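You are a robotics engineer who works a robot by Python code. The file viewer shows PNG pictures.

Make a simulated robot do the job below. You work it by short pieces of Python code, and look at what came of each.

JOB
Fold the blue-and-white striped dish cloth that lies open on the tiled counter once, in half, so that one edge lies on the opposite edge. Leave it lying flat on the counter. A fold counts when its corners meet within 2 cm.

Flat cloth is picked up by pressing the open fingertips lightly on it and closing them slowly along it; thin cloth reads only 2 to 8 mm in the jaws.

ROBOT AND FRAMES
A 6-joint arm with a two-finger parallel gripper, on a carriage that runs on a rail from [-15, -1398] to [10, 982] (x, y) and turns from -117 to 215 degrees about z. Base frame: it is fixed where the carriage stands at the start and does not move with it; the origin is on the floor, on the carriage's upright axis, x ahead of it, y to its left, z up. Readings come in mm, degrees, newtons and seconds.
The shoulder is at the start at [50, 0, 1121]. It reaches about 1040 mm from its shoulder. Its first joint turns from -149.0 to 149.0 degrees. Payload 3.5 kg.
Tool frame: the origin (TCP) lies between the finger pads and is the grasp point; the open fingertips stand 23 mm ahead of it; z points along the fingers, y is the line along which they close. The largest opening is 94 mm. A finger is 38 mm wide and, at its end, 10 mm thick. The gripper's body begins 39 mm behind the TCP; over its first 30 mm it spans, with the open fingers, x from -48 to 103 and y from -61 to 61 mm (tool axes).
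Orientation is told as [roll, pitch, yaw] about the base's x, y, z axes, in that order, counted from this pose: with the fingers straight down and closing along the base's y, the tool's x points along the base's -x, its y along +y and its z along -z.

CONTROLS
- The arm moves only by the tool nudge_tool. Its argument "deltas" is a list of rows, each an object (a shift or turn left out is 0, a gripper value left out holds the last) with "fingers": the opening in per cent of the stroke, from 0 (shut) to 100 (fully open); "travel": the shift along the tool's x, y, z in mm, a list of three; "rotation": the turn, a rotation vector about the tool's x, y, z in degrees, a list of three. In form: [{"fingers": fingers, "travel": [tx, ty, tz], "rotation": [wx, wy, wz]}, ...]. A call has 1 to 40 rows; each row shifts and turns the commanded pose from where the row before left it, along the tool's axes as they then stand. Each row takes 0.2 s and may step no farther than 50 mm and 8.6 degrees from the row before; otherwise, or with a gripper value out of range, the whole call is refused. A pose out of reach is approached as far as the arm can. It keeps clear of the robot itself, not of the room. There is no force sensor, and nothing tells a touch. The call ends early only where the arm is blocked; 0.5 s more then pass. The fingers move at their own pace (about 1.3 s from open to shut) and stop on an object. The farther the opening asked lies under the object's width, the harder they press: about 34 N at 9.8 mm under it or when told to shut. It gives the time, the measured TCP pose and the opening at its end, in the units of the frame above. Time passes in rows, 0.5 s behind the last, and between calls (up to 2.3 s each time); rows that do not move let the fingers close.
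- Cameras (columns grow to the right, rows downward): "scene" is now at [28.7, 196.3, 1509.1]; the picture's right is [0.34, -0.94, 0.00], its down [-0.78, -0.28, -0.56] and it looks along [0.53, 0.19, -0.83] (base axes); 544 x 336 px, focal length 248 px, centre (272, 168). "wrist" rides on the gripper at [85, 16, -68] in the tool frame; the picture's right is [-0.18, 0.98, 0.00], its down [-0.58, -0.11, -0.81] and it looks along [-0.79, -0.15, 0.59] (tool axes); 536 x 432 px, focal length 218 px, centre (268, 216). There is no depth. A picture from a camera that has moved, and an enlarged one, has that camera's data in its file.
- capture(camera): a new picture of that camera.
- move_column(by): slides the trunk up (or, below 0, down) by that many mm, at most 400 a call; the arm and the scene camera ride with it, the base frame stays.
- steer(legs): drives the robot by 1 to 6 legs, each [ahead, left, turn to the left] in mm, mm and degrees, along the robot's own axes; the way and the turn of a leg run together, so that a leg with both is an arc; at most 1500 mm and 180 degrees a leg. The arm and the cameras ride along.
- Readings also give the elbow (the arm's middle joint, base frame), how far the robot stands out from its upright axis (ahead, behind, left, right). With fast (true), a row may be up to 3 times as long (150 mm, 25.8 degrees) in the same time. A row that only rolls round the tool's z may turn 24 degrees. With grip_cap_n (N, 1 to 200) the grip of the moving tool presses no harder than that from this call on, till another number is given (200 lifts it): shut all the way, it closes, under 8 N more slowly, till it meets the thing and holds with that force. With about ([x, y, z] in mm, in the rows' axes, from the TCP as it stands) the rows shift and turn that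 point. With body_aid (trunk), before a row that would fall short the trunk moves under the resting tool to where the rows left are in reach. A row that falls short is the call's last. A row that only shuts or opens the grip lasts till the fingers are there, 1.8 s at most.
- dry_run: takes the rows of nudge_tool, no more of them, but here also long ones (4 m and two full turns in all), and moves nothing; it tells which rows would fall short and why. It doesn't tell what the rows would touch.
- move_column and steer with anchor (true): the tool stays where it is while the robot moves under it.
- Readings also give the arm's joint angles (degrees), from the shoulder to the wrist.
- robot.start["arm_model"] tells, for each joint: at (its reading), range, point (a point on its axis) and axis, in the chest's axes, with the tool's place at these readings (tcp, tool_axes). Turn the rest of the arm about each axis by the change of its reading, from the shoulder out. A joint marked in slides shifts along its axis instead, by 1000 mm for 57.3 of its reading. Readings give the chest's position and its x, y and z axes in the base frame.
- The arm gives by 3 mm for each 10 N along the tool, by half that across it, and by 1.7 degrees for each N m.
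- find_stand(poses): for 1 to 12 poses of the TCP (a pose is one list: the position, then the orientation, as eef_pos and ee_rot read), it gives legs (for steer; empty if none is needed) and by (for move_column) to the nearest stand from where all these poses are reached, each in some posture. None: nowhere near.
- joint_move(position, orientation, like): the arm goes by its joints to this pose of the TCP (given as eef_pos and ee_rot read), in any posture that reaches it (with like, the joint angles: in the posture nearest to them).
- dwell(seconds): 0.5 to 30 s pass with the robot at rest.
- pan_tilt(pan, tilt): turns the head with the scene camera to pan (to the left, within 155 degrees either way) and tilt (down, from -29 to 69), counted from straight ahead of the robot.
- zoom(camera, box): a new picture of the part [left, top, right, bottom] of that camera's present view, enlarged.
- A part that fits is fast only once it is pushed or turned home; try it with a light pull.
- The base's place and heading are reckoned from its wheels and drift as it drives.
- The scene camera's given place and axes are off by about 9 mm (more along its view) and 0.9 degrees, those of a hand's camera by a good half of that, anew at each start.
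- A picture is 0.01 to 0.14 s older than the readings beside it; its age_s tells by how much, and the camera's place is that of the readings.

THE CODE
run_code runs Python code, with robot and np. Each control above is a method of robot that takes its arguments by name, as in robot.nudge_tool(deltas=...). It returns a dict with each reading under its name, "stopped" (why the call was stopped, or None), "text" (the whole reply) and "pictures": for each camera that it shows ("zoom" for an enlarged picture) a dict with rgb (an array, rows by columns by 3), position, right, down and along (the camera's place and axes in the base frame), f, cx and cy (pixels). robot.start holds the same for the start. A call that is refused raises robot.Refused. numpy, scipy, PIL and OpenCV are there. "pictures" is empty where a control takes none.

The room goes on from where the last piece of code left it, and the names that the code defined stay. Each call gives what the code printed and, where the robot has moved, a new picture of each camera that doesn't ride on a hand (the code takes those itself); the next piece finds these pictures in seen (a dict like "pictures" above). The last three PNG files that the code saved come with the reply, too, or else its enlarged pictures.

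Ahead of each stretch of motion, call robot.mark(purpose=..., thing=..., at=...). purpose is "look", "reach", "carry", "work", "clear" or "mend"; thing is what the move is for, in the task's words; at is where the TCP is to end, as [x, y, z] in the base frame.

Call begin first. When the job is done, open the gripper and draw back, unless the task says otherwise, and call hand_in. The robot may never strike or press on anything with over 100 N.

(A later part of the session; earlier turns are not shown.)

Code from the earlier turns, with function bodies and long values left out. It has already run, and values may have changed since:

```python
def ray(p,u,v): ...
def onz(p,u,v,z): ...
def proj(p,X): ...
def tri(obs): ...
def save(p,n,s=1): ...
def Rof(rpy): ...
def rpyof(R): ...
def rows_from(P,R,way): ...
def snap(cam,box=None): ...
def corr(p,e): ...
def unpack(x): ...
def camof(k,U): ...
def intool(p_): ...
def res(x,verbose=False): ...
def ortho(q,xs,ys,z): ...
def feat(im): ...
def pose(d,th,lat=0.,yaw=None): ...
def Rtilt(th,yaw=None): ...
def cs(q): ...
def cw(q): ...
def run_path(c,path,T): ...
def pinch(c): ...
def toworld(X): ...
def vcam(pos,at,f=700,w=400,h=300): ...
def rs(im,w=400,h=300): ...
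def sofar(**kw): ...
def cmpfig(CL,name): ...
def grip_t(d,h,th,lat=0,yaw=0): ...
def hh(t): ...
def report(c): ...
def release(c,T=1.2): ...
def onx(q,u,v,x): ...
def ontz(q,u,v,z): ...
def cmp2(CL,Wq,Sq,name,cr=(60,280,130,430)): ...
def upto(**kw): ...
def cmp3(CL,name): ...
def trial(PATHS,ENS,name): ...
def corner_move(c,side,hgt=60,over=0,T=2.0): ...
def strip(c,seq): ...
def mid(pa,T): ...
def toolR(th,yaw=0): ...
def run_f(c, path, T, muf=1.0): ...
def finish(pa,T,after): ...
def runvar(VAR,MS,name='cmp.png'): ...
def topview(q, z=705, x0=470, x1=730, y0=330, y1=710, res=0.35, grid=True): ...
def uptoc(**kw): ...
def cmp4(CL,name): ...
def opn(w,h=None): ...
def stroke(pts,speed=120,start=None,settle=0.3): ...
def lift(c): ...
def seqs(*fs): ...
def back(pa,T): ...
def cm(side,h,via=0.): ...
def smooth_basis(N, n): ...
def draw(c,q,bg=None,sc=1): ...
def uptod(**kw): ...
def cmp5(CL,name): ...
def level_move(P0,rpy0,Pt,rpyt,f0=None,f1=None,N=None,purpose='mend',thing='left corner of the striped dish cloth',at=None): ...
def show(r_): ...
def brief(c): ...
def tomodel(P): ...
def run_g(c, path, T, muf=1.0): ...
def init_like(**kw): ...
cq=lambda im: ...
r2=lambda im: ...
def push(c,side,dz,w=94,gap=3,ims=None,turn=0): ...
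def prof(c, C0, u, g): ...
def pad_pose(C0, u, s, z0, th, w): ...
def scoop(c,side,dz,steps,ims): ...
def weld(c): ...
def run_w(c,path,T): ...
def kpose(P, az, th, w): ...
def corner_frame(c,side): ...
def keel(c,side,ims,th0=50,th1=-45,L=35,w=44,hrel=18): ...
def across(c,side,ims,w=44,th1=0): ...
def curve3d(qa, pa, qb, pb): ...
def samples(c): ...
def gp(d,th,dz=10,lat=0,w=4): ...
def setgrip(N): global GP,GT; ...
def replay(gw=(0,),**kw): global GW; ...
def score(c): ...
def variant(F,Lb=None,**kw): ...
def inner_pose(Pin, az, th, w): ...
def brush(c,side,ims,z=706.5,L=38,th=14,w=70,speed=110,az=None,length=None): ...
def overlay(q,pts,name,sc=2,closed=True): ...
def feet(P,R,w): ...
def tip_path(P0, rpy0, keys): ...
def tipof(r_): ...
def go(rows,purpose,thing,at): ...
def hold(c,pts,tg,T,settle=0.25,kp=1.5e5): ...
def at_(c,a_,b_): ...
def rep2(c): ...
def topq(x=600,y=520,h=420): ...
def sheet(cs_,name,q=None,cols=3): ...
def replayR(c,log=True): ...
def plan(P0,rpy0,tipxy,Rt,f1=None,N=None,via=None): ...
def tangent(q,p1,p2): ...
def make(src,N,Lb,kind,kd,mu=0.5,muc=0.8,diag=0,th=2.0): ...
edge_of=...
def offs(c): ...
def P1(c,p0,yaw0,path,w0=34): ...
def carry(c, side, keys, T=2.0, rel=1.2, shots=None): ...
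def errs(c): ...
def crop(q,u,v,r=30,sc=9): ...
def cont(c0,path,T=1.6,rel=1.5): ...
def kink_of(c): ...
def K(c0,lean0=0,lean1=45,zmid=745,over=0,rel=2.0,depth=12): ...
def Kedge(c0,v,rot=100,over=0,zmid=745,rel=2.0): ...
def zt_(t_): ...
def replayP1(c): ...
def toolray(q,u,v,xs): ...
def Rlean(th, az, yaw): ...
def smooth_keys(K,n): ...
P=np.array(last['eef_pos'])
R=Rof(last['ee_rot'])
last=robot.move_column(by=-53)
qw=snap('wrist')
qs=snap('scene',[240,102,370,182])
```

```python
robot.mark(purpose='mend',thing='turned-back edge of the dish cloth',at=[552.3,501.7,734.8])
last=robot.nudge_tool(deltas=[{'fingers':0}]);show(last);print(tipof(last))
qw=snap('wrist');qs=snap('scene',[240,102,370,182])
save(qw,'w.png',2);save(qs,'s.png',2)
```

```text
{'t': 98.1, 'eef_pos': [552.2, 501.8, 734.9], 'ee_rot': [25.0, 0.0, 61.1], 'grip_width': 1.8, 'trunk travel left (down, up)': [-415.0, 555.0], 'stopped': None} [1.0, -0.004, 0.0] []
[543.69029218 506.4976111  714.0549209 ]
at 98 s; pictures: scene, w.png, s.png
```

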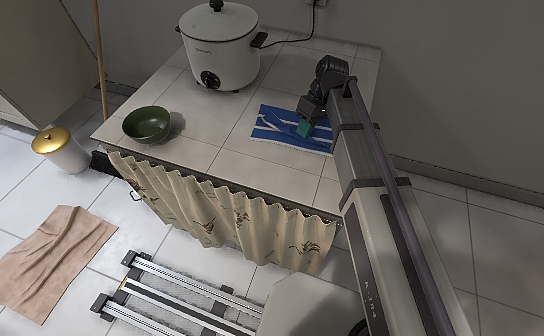

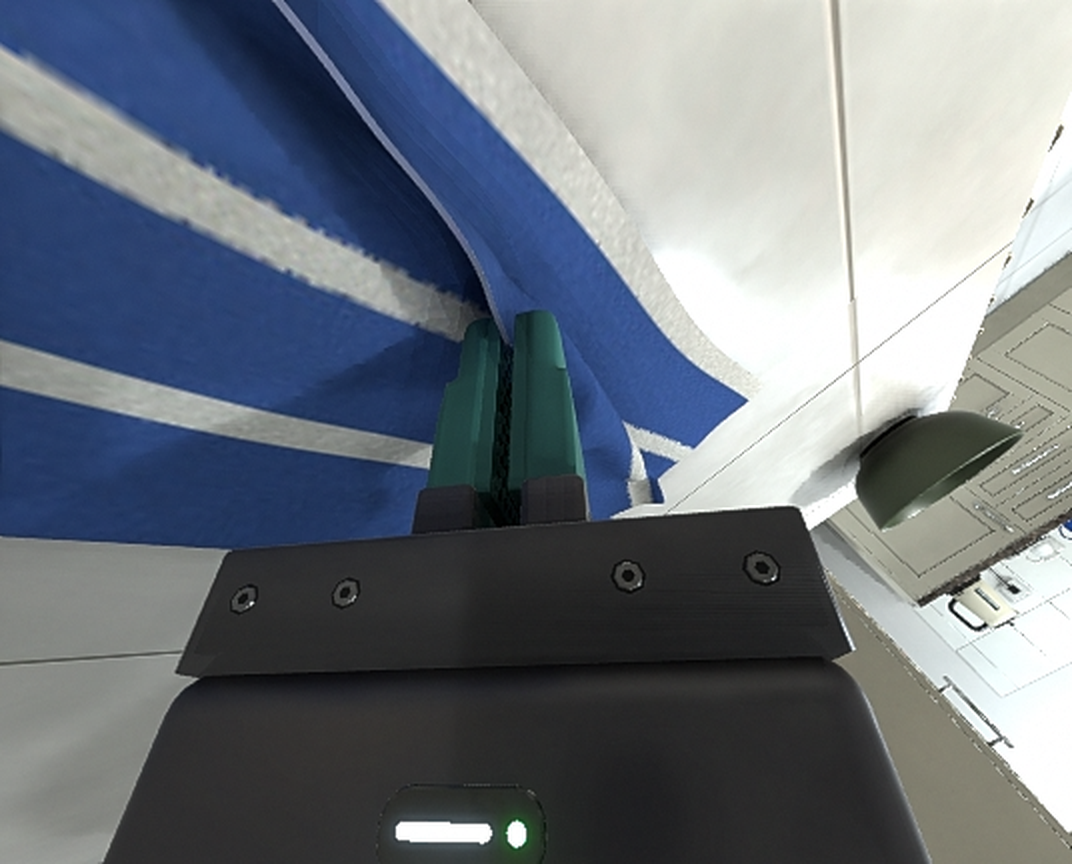

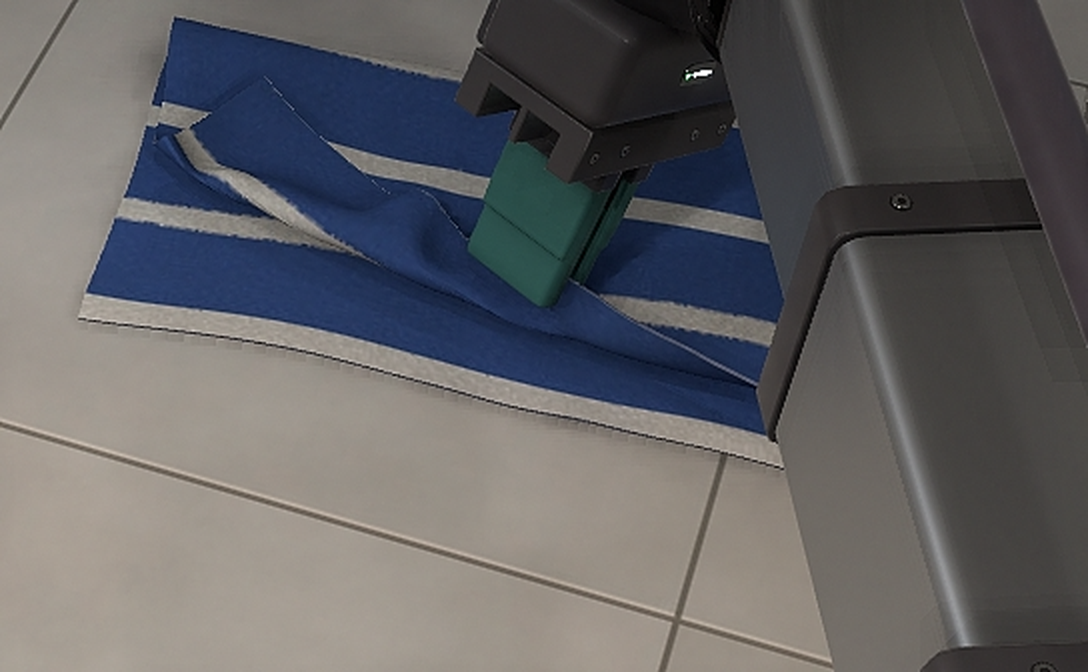

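```python
robot.mark(purpose='mend',thing='turned-back edge of the dish cloth',at=[506,506,764])
last=robot.move_column(by=22);show(last);print(tipof(last))
qw0=snap('wrist');qs0=snap('scene',[240,102,370,182])
rows,way=plan(last['eef_pos'],last['ee_rot'],(516,506),Rof([-30,0,90]),None,12)
for P,R,f in way: print((P+23*R[:,2]).round(1))
print([ (round(np.linalg.norm(r['travel']),1),round(np.linalg.norm(r['rotation']),1)) for r in rows])
print(robot.dry_run(deltas=rows)['text'])
save(qw0,'w.png',2);save(qs0,'s.png',2)
```

```text
{'t': 98.9, 'eef_pos': [551.2, 502.4, 757.5], 'ee_rot': [25.0, 0.0, 61.1], 'grip_width': 1.8, 'trunk travel left (down, up)': [-437.0, 533.0], 'stopped': None} [1.0, -0.004, 0.0] []
[542.69029218 507.0976111  736.6549209 ]
[541.3 507.  732.9]
[539.5 507.  728.5]
[537.3 506.9 724.3]
[534.8 506.8 720.9]
[532.1 506.7 719. ]
[529.3 506.5 718.9]
[526.6 506.4 720.7]
[523.9 506.3 724.3]
[521.4 506.2 729.1]
[519.2 506.1 734.6]
[517.4 506.1 740. ]
[516.  506.  744.5]
[(np.float64(4.1), np.float64(3.2)), (np.float64(5.0), np.float64(4.2)), (np.float64(5.3), np.float64(5.1)), (np.float64(5.3), np.float64(5.7)), (np.float64(5.0), np.float64(6.2)), (np.float64(5.0), np.float64(6.4)), (np.float64(5.2), np.float64(6.4)), (np.float64(5.7), np.float64(6.2)), (np.float64(6.1), np.float64(5.7)), (np.float64(6.2), np.float64(5.1)), (np.float64(5.7), np.float64(4.2)), (np.float64(4.6), np.float64(3.2))]
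every row is in reach
at 99 s; pictures: scene, w.png, s.png
```

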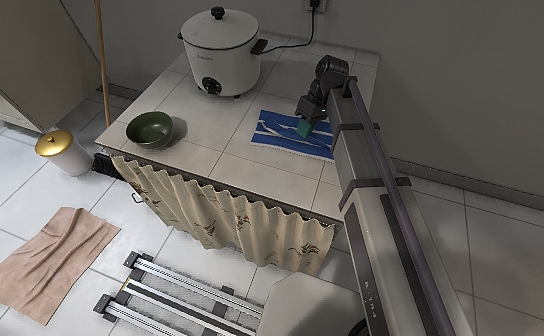

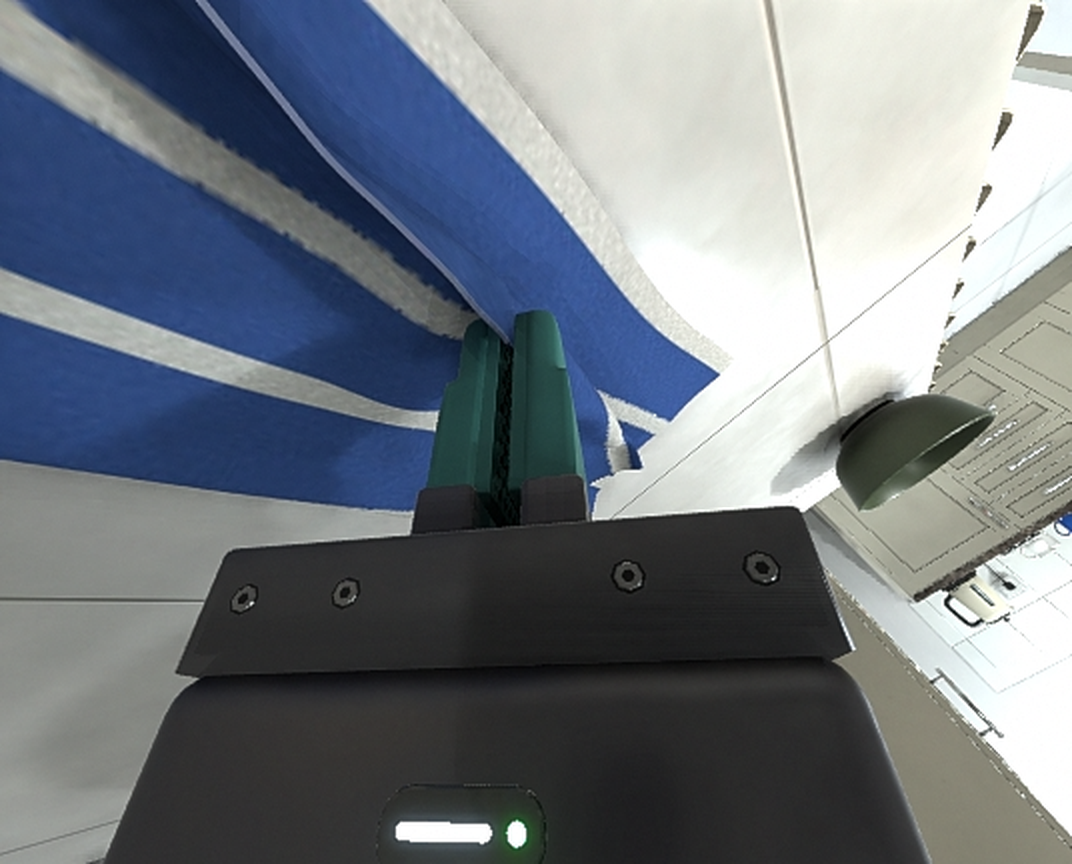

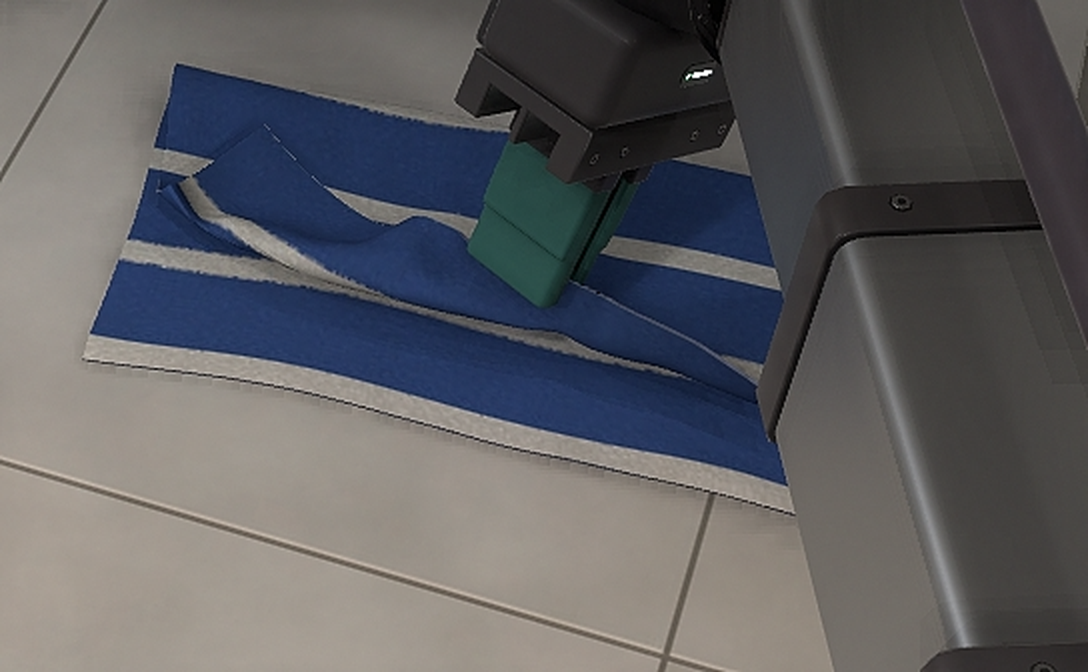

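```python
last=go(rows,'mend','turned-back edge of the dish cloth',way[-1][0])
qw1=snap('wrist');qs1=snap('scene',[240,102,370,182])
save(qw1,'w.png',2);save(qs1,'s.png',2)
```

```text
{'t': 101.8, 'eef_pos': [505.4, 506.1, 763.9], 'ee_rot': [-29.9, -0.2, 90.0], 'grip_width': 1.7, 'trunk travel left (down, up)': [-437.0, 533.0], 'stopped': None} [1.0, -0.004, 0.0] []
tips [516.9 506.2 744. ]
at 102 s; pictures: scene, w.png, s.png
```

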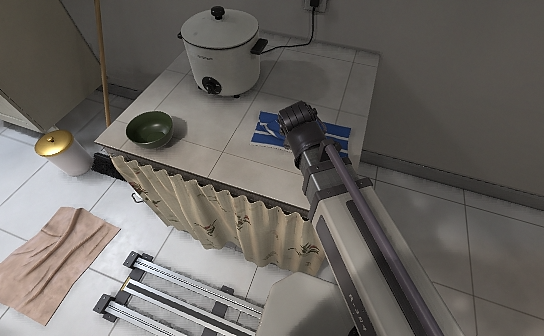

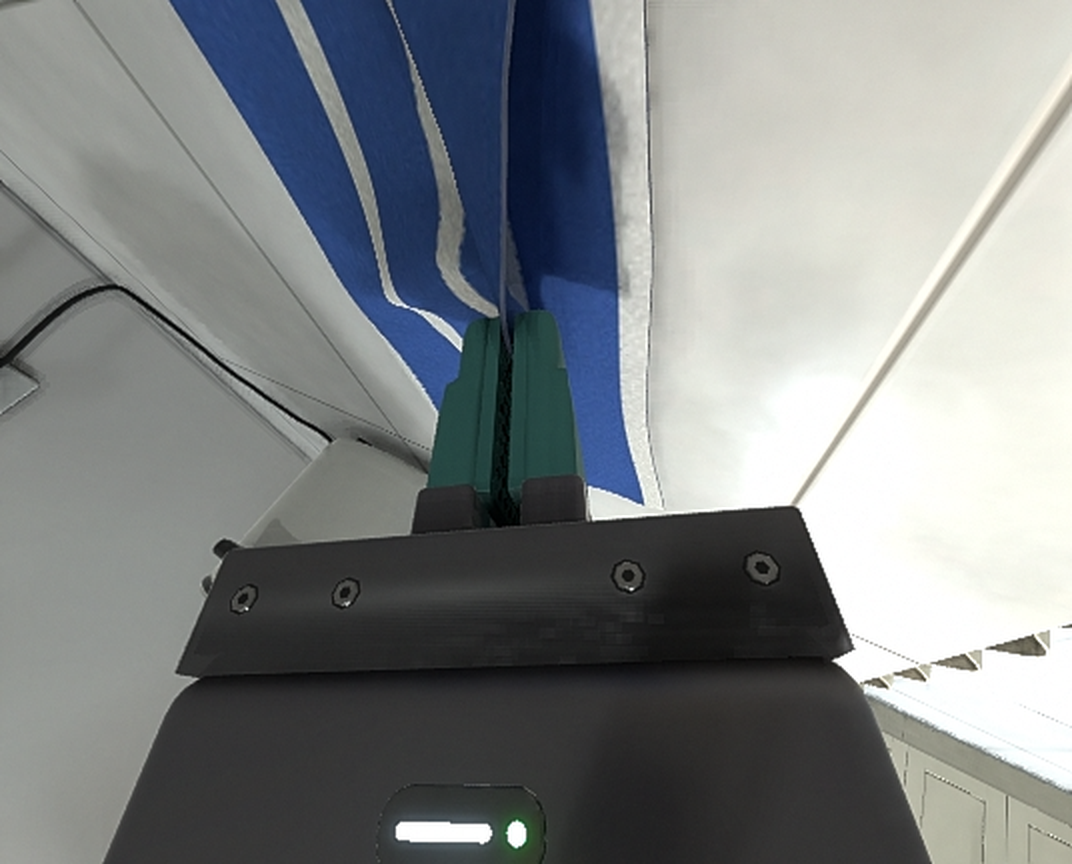

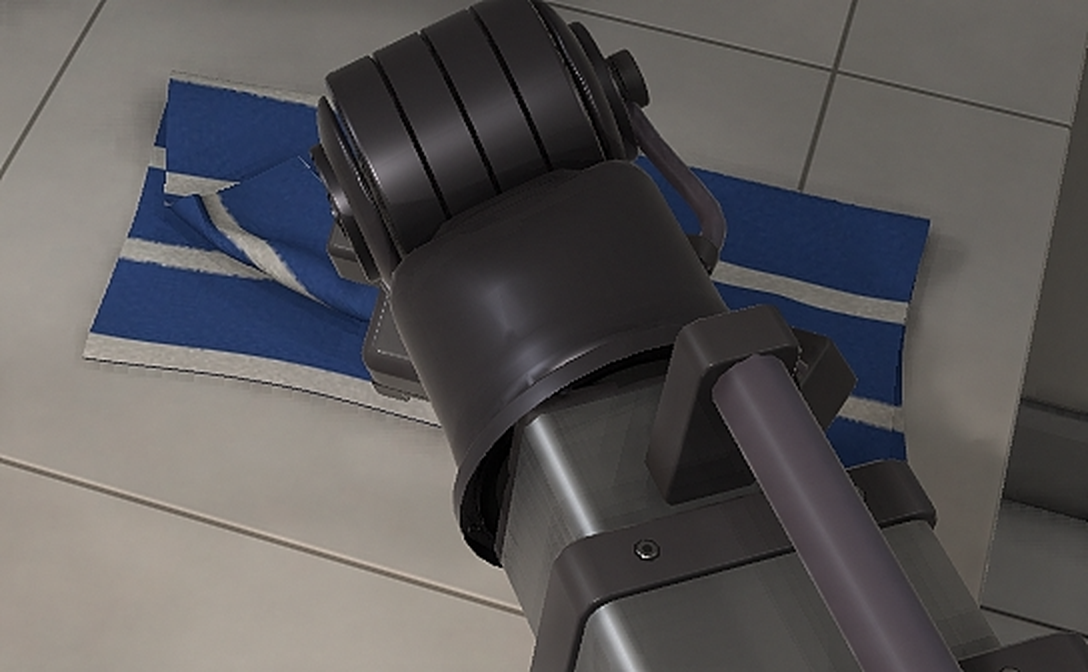

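```python
qz=snap('scene',[245,105,305,150]);save(qz,'z.png',2)
qz2=snap('wrist',[168,80,368,260]);save(qz2,'z2.png',2)
for nm,q in (('before',qs0),('now',qs1)):
    pass
c=cs(qs1)
for nm,(u,v,z) in {'NL':(84,358,701),'NLprev':(82,360,701),'foldL':(172,72,708),'crease':(164,203,711),'tip':(303,157,715),'foldR':(930,220,708)}.items():
    print(nm,onz(c,u/2,v/2,z).round(1))
c=cs(qs0)
for nm,(u,v,z) in {'NLprev':(82,360,701),'foldL':(178,65,708),'crease':(158,195,711),'tip':(266,125,711)}.items():
    print('prev',nm,onz(c,u/2,v/2,z).round(1))
```

```text
NL [480.9 653.1 701. ]
NLprev [479.8 653.5 701. ]
foldL [626.5 672.6 708. ]
crease [554.9 649.1 711. ]
tip [591.9 605.3 715. ]
foldR [646.  369.6 708. ]
prev NLprev [480.5 653.7 701. ]
prev foldL [632. 672. 708.]
prev crease [558.9 652.9 711. ]
prev tip [608.4 626.  711. ]
at 102 s; pictures: z.png, z2.png
```

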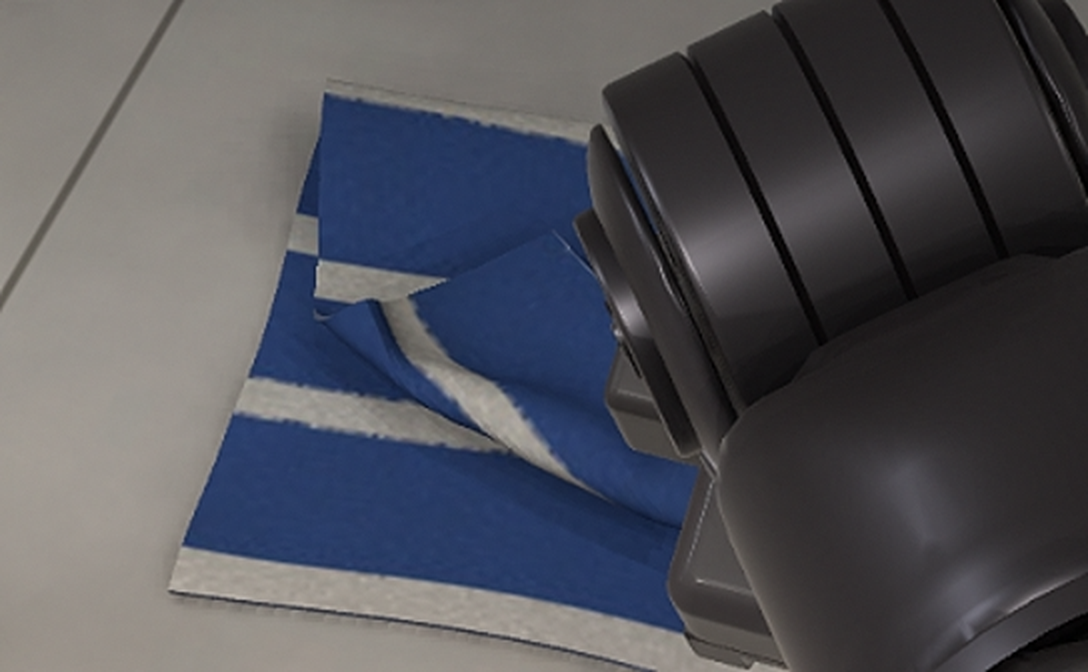

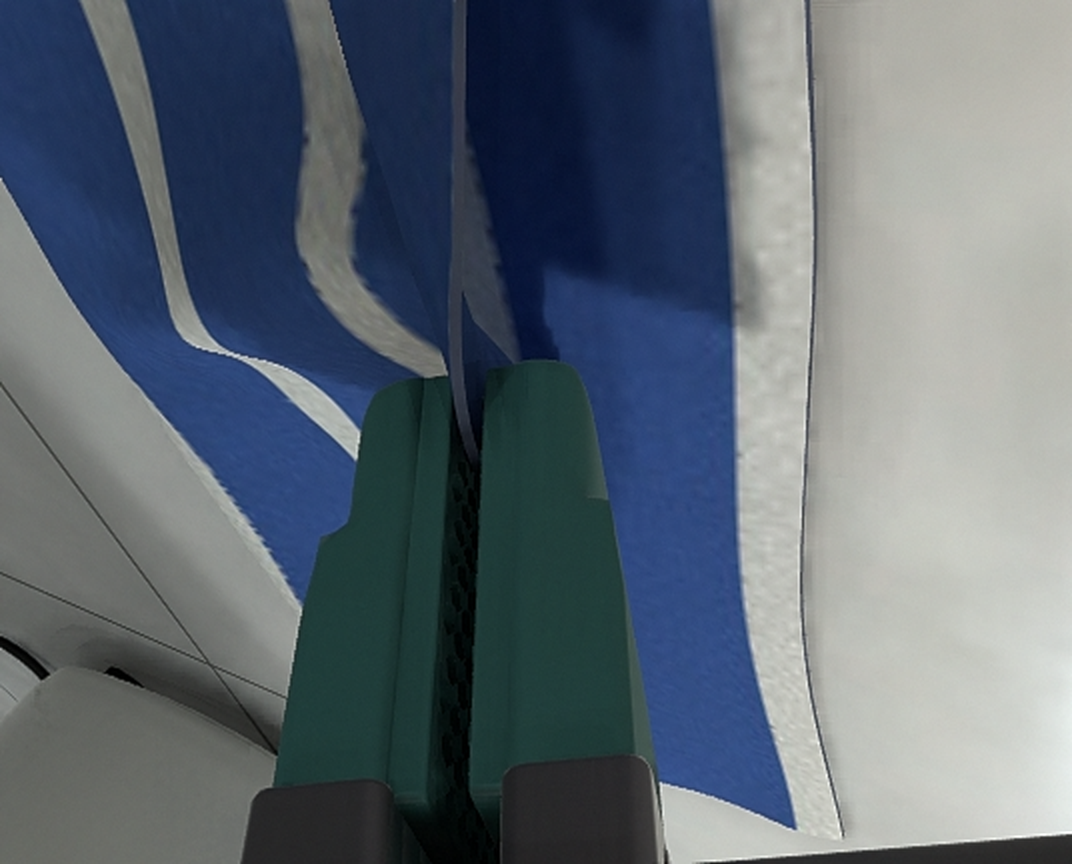

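```python
robot.mark(purpose='mend',thing='turned-back edge of the dish cloth',at=[497,506,730])
last=robot.move_column(by=-33);show(last);print(tipof(last))
qw2=snap('wrist');qs2=snap('scene',[240,92,370,172])
save(qw2,'w.png',2);save(qs2,'s.png',2)
```

```text
{'t': 102.9, 'eef_pos': [504.6, 505.6, 730.1], 'ee_rot': [-29.8, -0.2, 89.9], 'grip_width': 1.7, 'trunk travel left (down, up)': [-404.0, 566.0], 'stopped': None} [1.0, -0.004, 0.0] []
[516.03050529 505.64971862 710.14151617]
at 103 s; pictures: scene, w.png, s.png
```

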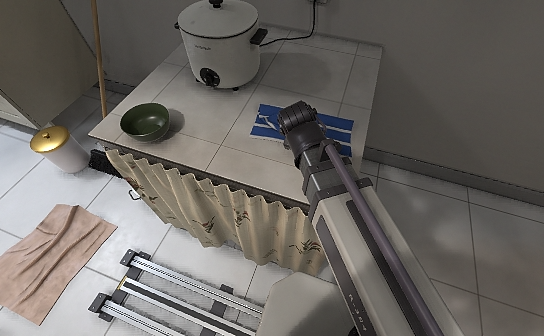

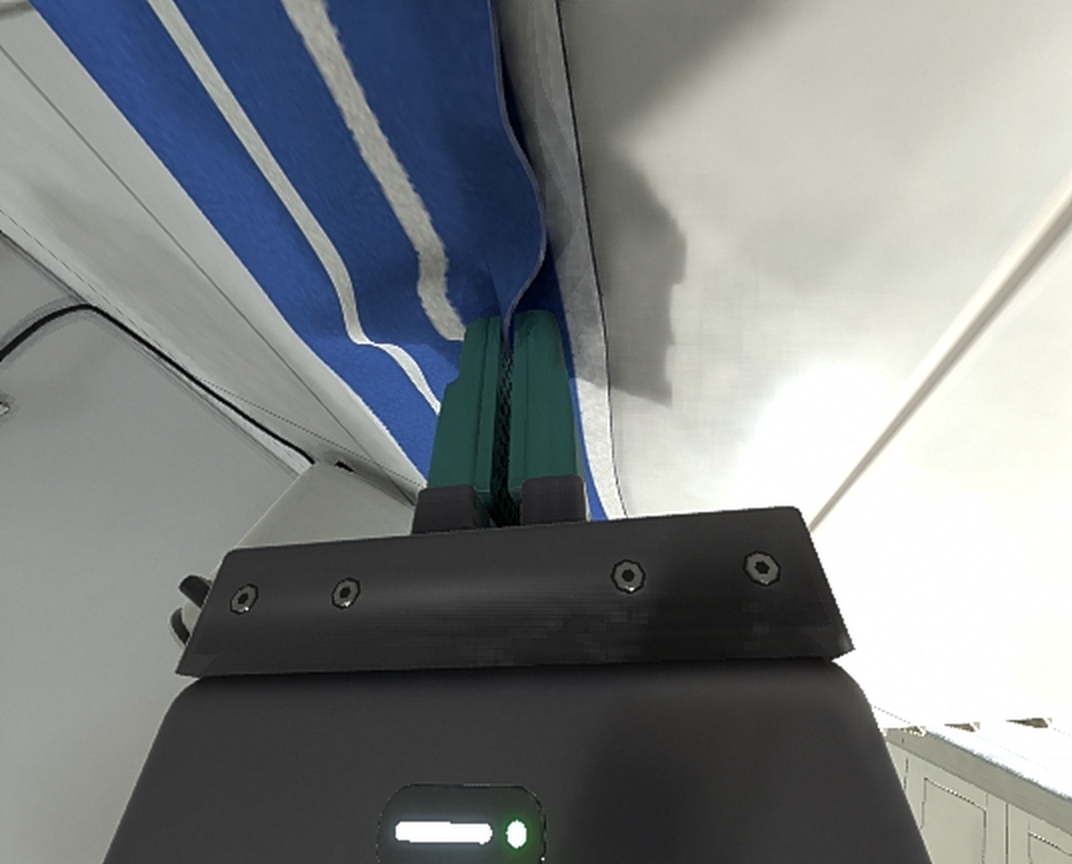

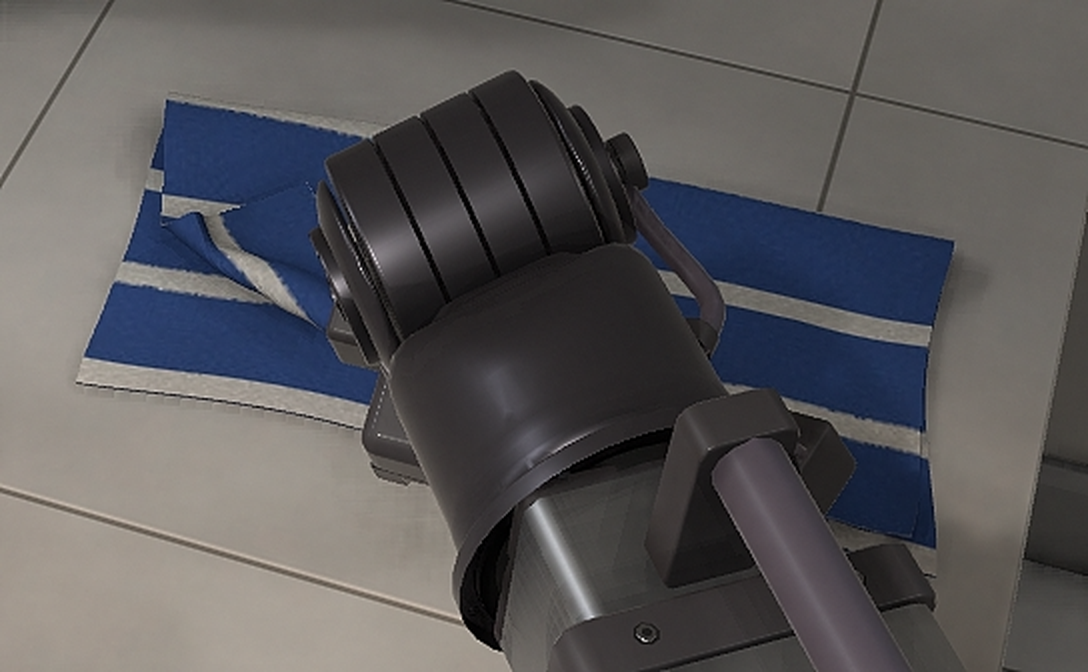

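```python
qz=snap('scene',[335,135,365,170]);save(qz,'z.png',2);print(qz['rgb'].shape)
c=cs(qs2)
for nm,(u,v,z) in {'NL':(76,383,701),'foldL':(168,93,708),'crease':(161,223,711),'tip':(307,183,712),'foldR':(953,241,708),'NR':(936,577,701),'FR':(913,537,704)}.items():
    print(nm,onz(c,u/2,v/2,z).round(1))
c=cw(qw2)
for (u,v,z) in [(492,0,704),(500,100,704),(535,180,704),(546,240,706),(557,0,701),(580,180,701),(605,340,701)]:
    print(onz(c,u/2,v/2,z).round(1))
```

```text
(336, 544, 3)
NL [480.8 653.7 701. ]
foldL [626.5 673.  708. ]
crease [556.  649.3 711. ]
tip [592.8 604.5 712. ]
foldR [646.9 369.8 708. ]
NR [495.8 351.2 701. ]
FR [507.5 361.4 704. ]
[507. 431. 704.]
[509.3 443.5 704. ]
[505.  456.6 704. ]
[503.6 467.7 706. ]
[497.8 432.4 701. ]
[496.9 457.6 701. ]
[494.2 497.6 701. ]
at 103 s; pictures: z.png
```

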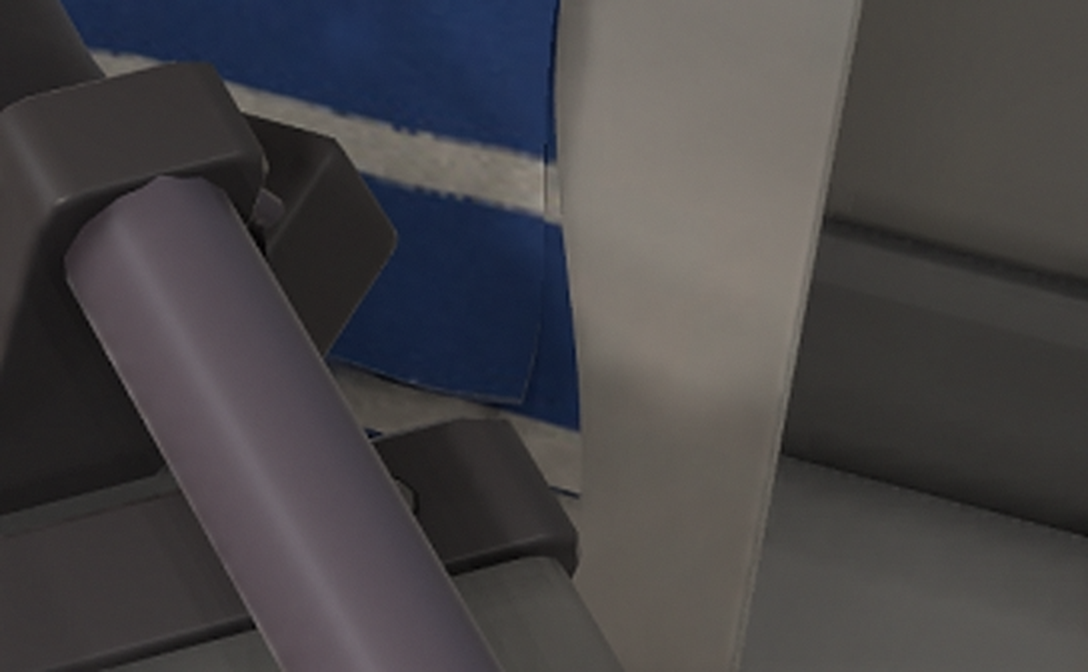

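```python
Rc=Rof(last['ee_rot'])
keys=[(513,505.6,Rc,None),(509,505.6,Rc,None),(506,505.6,Rc,None)]
rows,way=tip_path(last['eef_pos'],last['ee_rot'],keys)
print(rows)
last=go(rows,'mend','turned-back edge of the dish cloth',way[-1][0])
qw3=snap('wrist');qs3=snap('scene',[240,92,370,172])
save(qw3,'w.png',2);save(qs3,'s.png',2)
c=cs(qs3)
```

```text
[{'travel': [0.05500744088161848, 2.6295930642666536, -1.506203420447516], 'rotation': [0.0, 0.0, 0.0]}, {'travel': [0.00698127093104195, 3.4710444158242746, -1.9879139632366658], 'rotation': [0.0, 0.0, 0.0]}, {'travel': [0.005235953198281462, 2.603283311868206, -1.4909354724274992], 'rotation': [0.0, 0.0, 0.0]}]
{'t': 103.8, 'eef_pos': [495.9, 504.7, 730.0], 'ee_rot': [-29.8, -0.2, 89.9], 'grip_width': 1.7, 'trunk travel left (down, up)': [-404.0, 566.0], 'stopped': None} [1.0, -0.004, 0.0] []
tips [507.3 504.7 710. ]
at 104 s; pictures: scene, w.png, s.png
```

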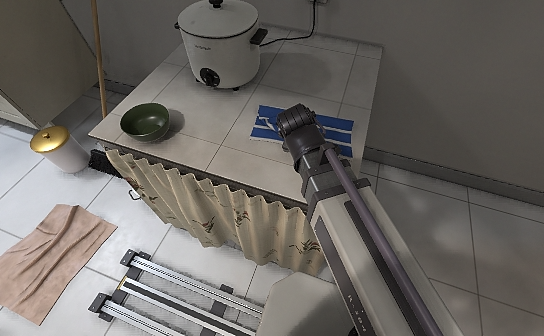

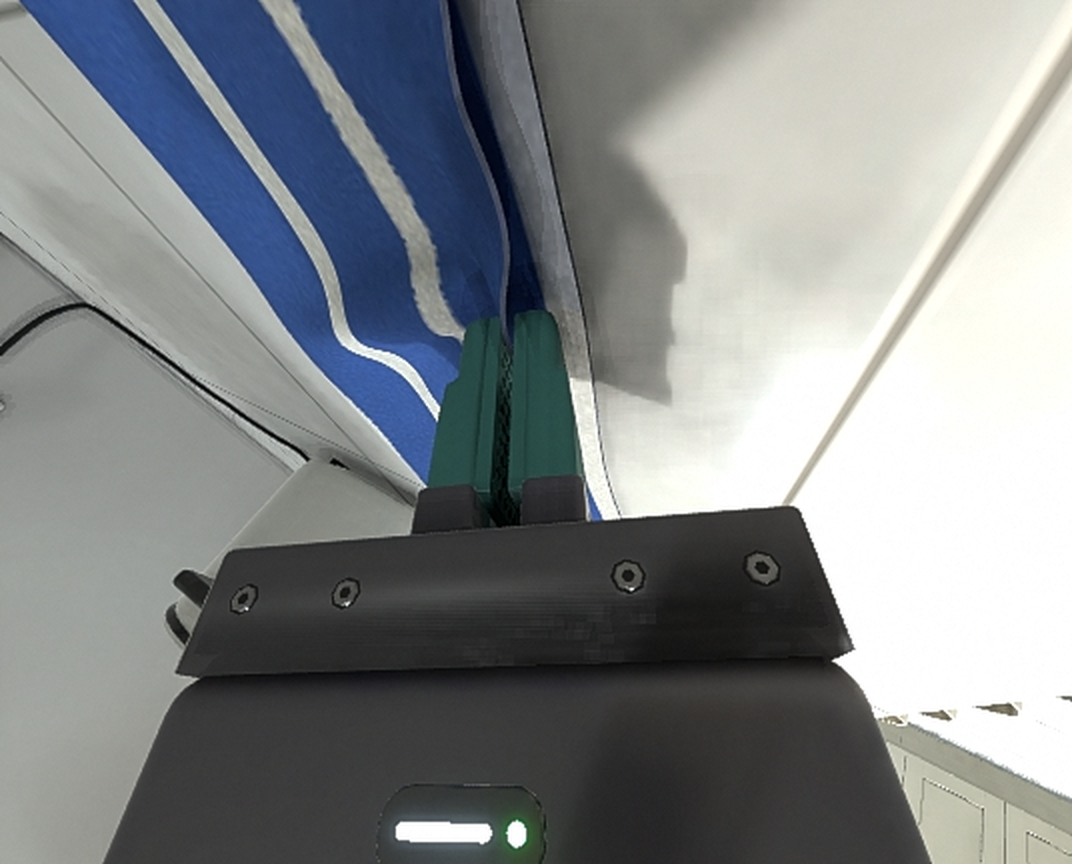

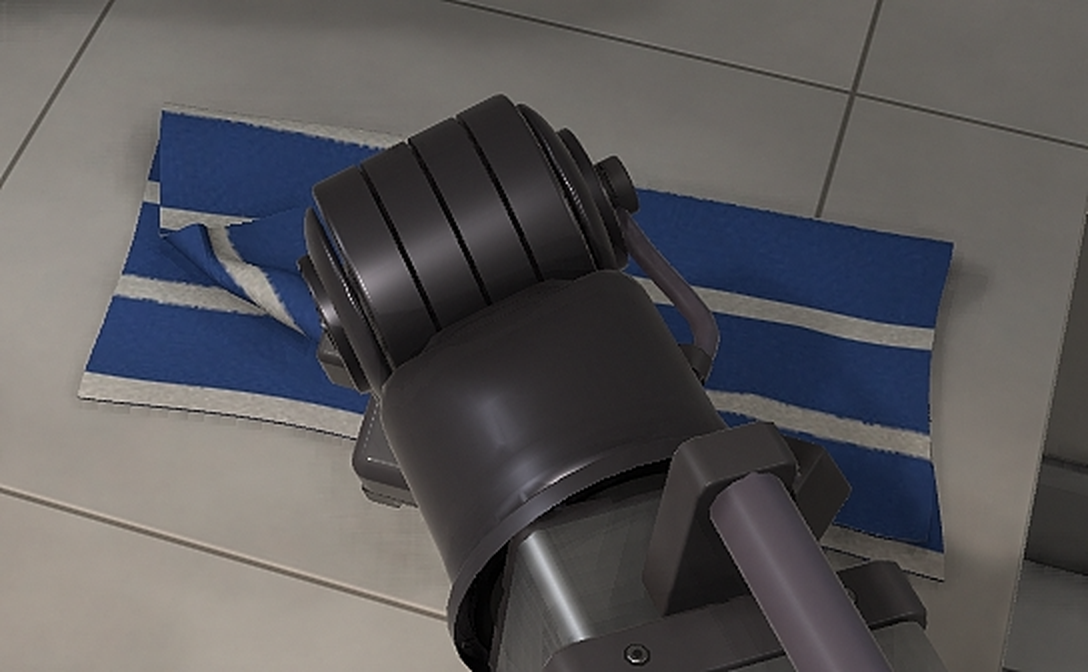

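```python
robot.mark(purpose='clear',thing='edge of the dish cloth',at=[495.9,504.7,785])
last=robot.nudge_tool(deltas=[{'fingers':11}]);show(last)
last=robot.move_column(by=55);show(last);print(tipof(last))
qw4=snap('wrist');qs4=snap('scene',[240,102,370,182])
save(qw4,'w.png',2);save(qs4,'s.png',2)
```

```text
{'t': 104.5, 'eef_pos': [495.9, 504.9, 730.1], 'ee_rot': [-29.9, 0.3, 89.9], 'grip_width': 10.6, 'trunk travel left (down, up)': [-404.0, 566.0], 'stopped': None} [1.0, -0.004, 0.0] []
{'t': 105.6, 'eef_pos': [495.6, 506.0, 785.3], 'ee_rot': [-29.9, 0.3, 89.9], 'grip_width': 10.6, 'trunk travel left (down, up)': [-459.0, 511.0], 'stopped': None} [1.0, -0.004, 0.0] []
[507.06501834 505.87559167 765.36164809]
at 106 s; pictures: scene, w.png, s.png
```

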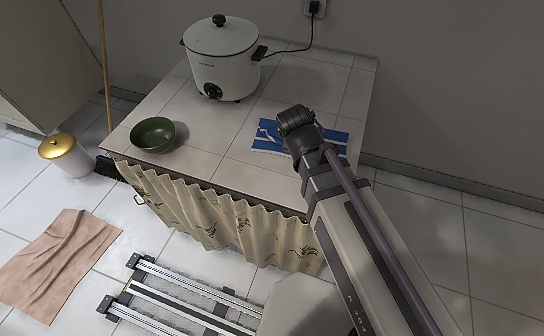

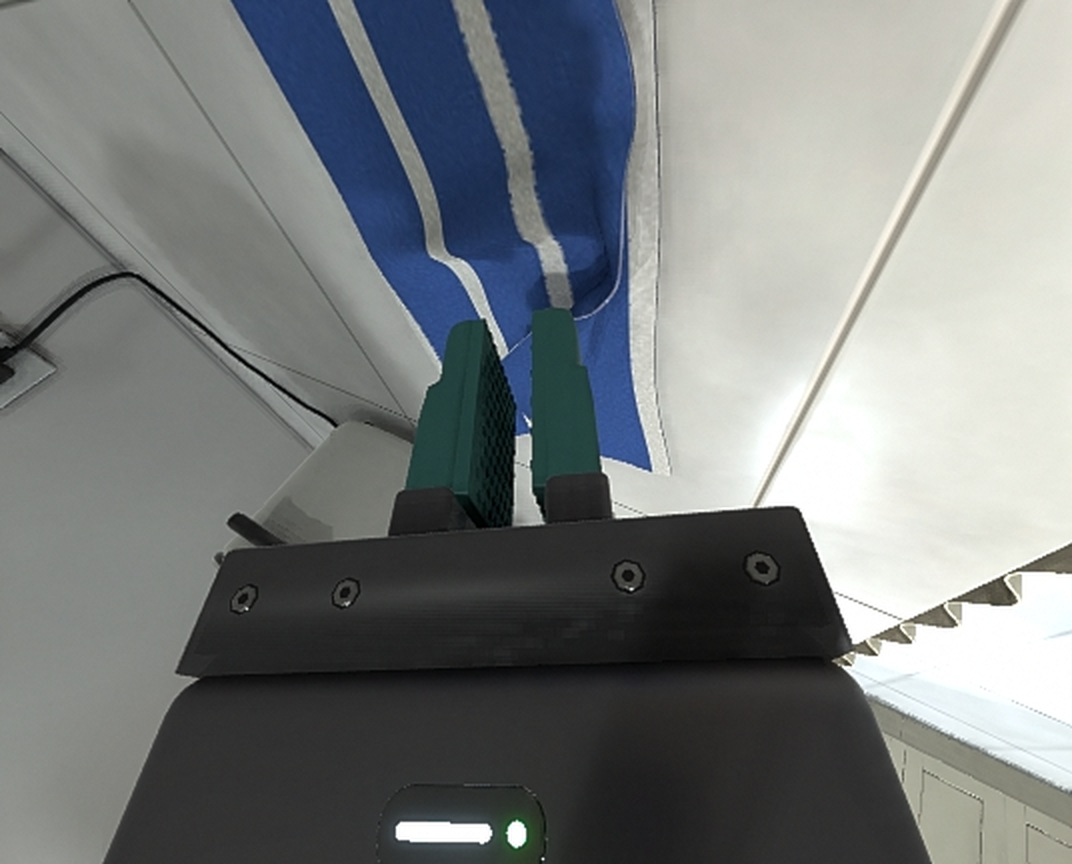

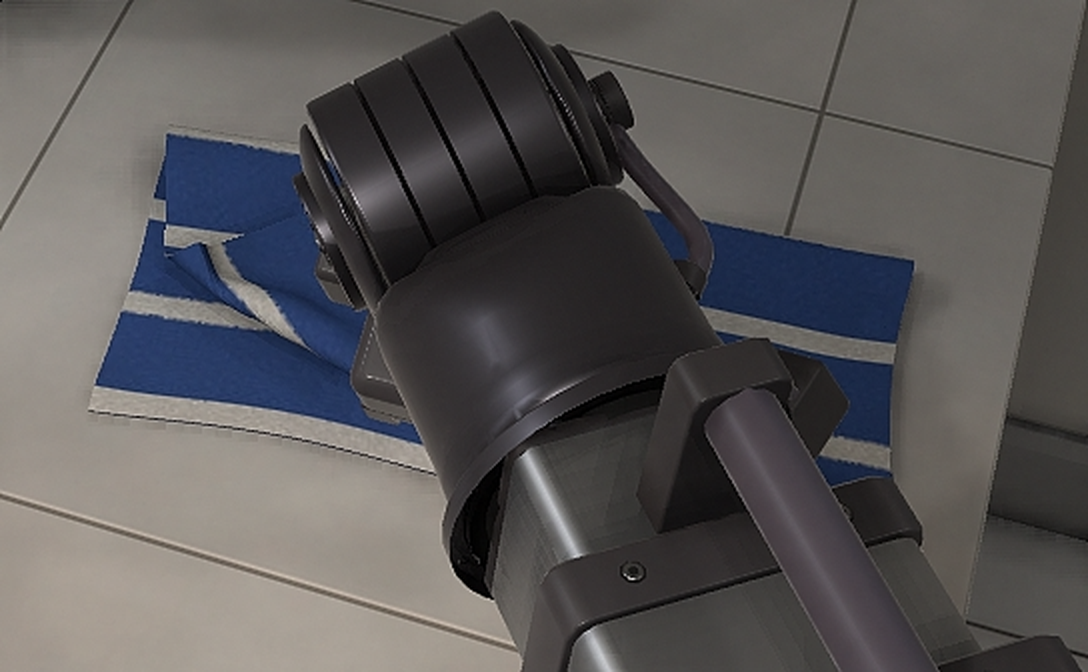

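```python
rows,way=plan(last['eef_pos'],last['ee_rot'],(568,562),Rof([25,0,45]),32,14)
for P,R,f in way: print((P+23*R[:,2]).round(1),end=' ')
print([ (round(float(np.linalg.norm(r['travel'])),1),round(float(np.linalg.norm(r['rotation'])),1)) for r in rows])
last=go(rows,'mend','turned-back left corner of the dish cloth',way[-1][0])
qw5=snap('wrist');qs5=snap('scene',[240,102,370,182])
save(qw5,'w.png',2);save(qs5,'s.png',2)
qz5=snap('scene',[245,112,305,157]);save(qz5,'z.png',2)
```

```text
[509.7 508.3 761.7] [513.1 511.4 757.3] [517.2 515.2 752.7] [521.8 519.5 748.3] [526.8 524.1 744.6] [532.1 528.9 741.9] [537.5 533.9 740.5] [543.  538.9 740.4] [548.2 543.8 741.7] [553.3 548.4 744.1] [557.9 552.7 747.3] [562.  556.4 751. ] [565.4 559.6 754.6] [568.  562.  757.7] [(5.3, 3.0), (6.7, 3.9), (7.7, 4.7), (8.3, 5.3), (8.6, 5.8), (8.6, 6.1), (8.5, 6.2), (8.3, 6.2), (8.1, 6.1), (7.8, 5.8), (7.4, 5.3), (6.8, 4.7), (5.9, 3.9), (4.6, 3.0)]
{'t': 108.8, 'eef_pos': [574.3, 555.0, 778.5], 'ee_rot': [25.1, 0.0, 45.2], 'grip_width': 29.9, 'trunk travel left (down, up)': [-459.0, 511.0], 'stopped': None} [1.0, -0.004, 0.0001] []
tips [567.4 561.9 757.7]
at 109 s; pictures: scene, w.png, s.png, z.png
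```

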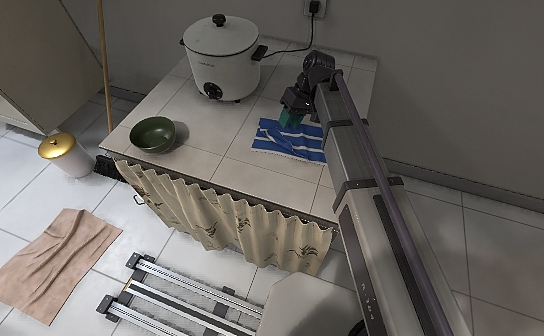

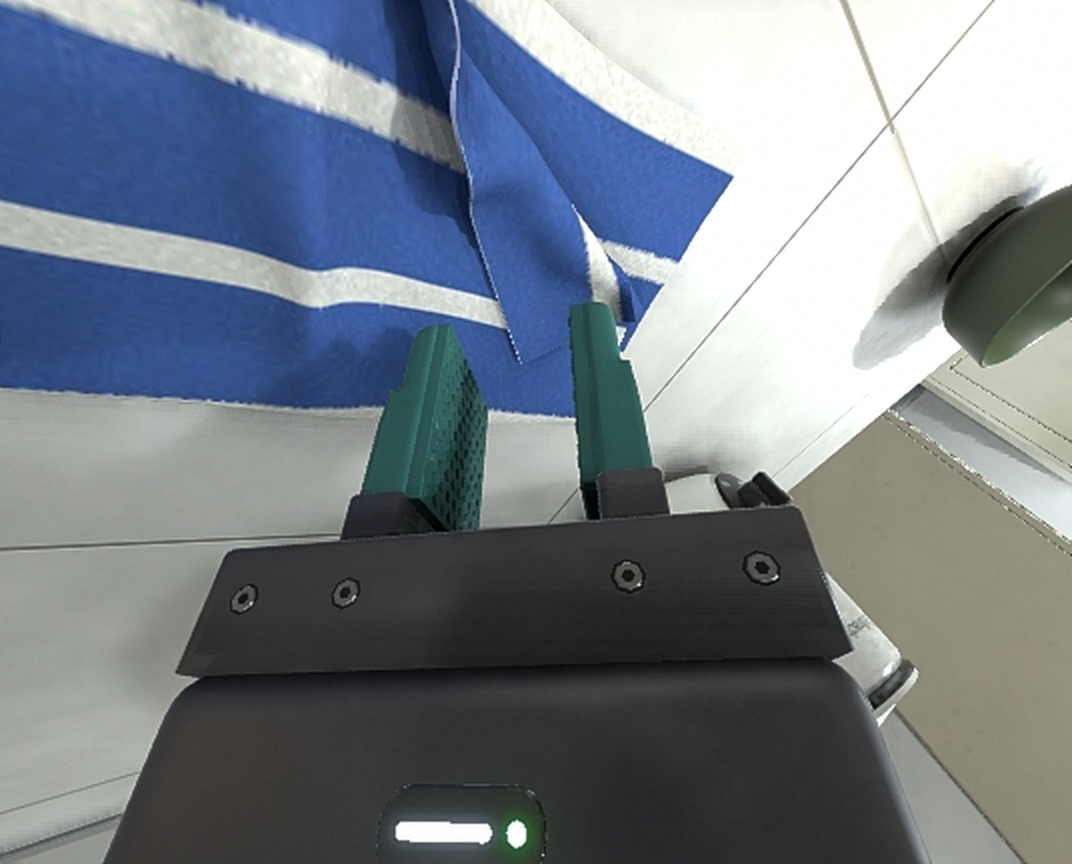

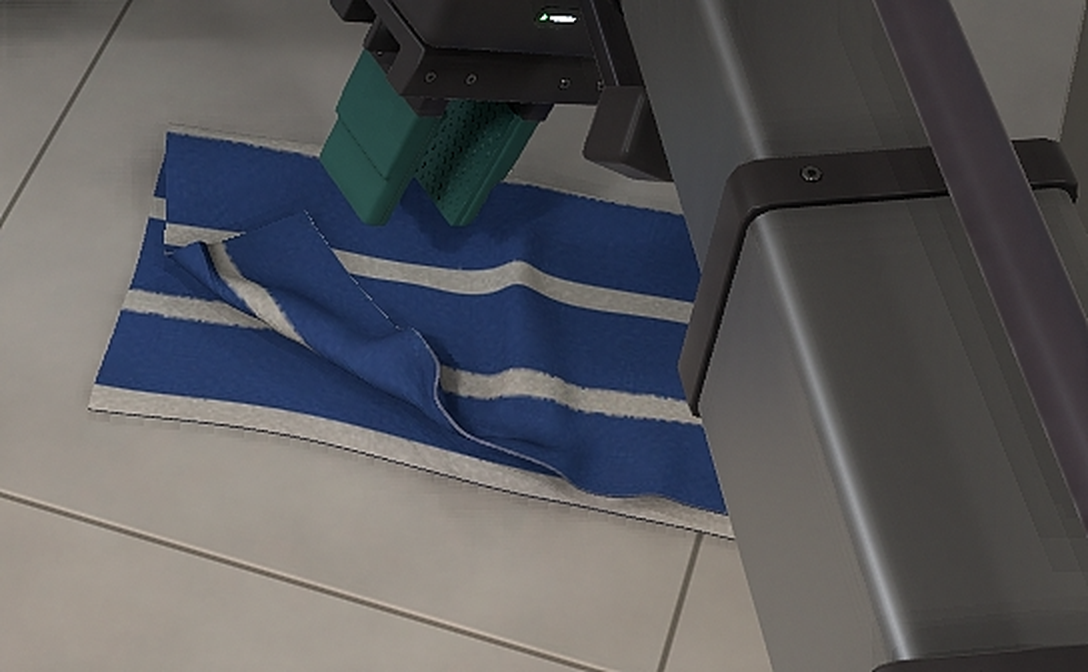

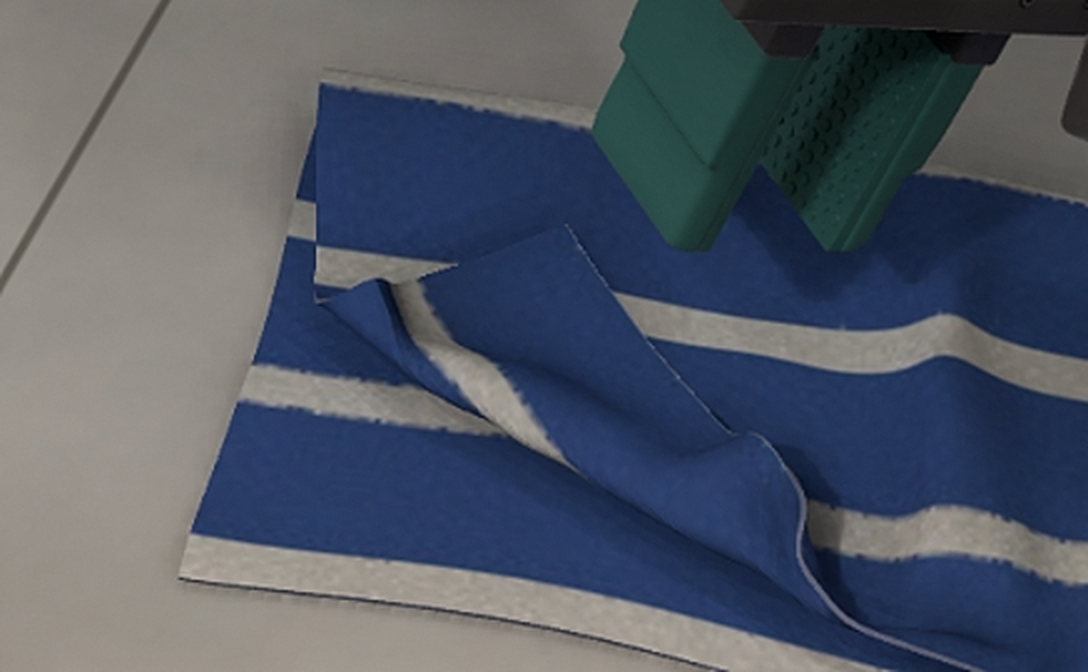

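```python
zw5=snap('wrist',[190,0,340,200]);save(zw5,'z.png',2);print(zw5['rgb'].shape)
pa=[(520,362),(508,328),(496,297),(483,260),(471,218),(469,180),(458,140),(451,105),(455,70),(460,40),(453,0)]
pb=[(567,226),(610,290),(645,337),(680,380),(730,433),(752,433),(775,448),(800,490),(803,520),(799,555),(815,590),(850,622),(900,645),(940,662)]
print(curve3d(cw(qw5),pa,cs(qz5),pb))
print('tip',tri([(cw(qw5),520/2,362/2),(cs(qz5),567/2,226/2)]))
print('NL',tri([(cw(qw5),762/2,110/2),(cs(qz5),179/2,578/2)]), onz(cs(qz5),179/2,578/2,701))
print('NL blue',tri([(cw(qw5),734/2,177/2),(cs(qz5),191/2,533/2)]))
# wrist-wrist
pc=[(503,358),(530,335),(575,320),(598,312),(615,292),(624,250),(623,200),(632,140)]
print(curve3d(cw(qw4),pc,cs(qz5),pb))
print(curve3d(cw(qw4),pc,cw(qw5),pa))
```

```text
(432, 536, 3)
[[592.7 603.4 706.2   0.1]
 [579.6 589.5 704.7   0. ]
 [569.3 577.8 703.9   0.1]
 [557.8 565.1 705.1   0. ]
 [545.9 552.5 708.8   0.1]
 [534.7 541.2 721.4   0. ]
 [527.6 533.9 722.5   0. ]
 [521.9 529.5 721.7   0. ]
 [515.5 527.3 722.6   0. ]
 [510.2 526.2 721.9   0. ]
 [505.  522.8 719.4   0. ]]
tip (array([593.05199286, 603.78112726, 706.04724994]), [0.15453594663642034, 0.15453594663629344])
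NL (array([468.32803016, 645.30373023, 705.24260341]), [4.28011233730098, 4.280112337301027]) [475.07684184 650.5743873  701.        ]
NL blue (array([486.66210772, 652.50285327, 702.0732333 ]), [0.25823755527295844, 0.25823755527307996])
[[577.5 585.2 701.8   0. ]
 [550.2 556.2 706.6   0. ]
 [515.5 527.3 720.    0. ]
 [506.7 523.3 717.5   0. ]
 [500.2 514.1 716.    0. ]
 [497.3 498.6 714.3   0. ]
 [505.8 492.5 699.    1.9]
 [517.1 489.9 676.    8.6]]
[[551.2 551.9 728.1   0. ]
 [545.7 550.9 711.8   0.4]
 [516.9 529.4 717.8   0. ]
 [511.1 530.9 709.1   0. ]
 [515.6 541.  683.2   0. ]
 [592.3 654.8 491.5   4.9]
 [531.5 547.9 625.9  16.5]
 [507.  508.7 678.7  25.8]]
at 109 s; pictures: z.png
```

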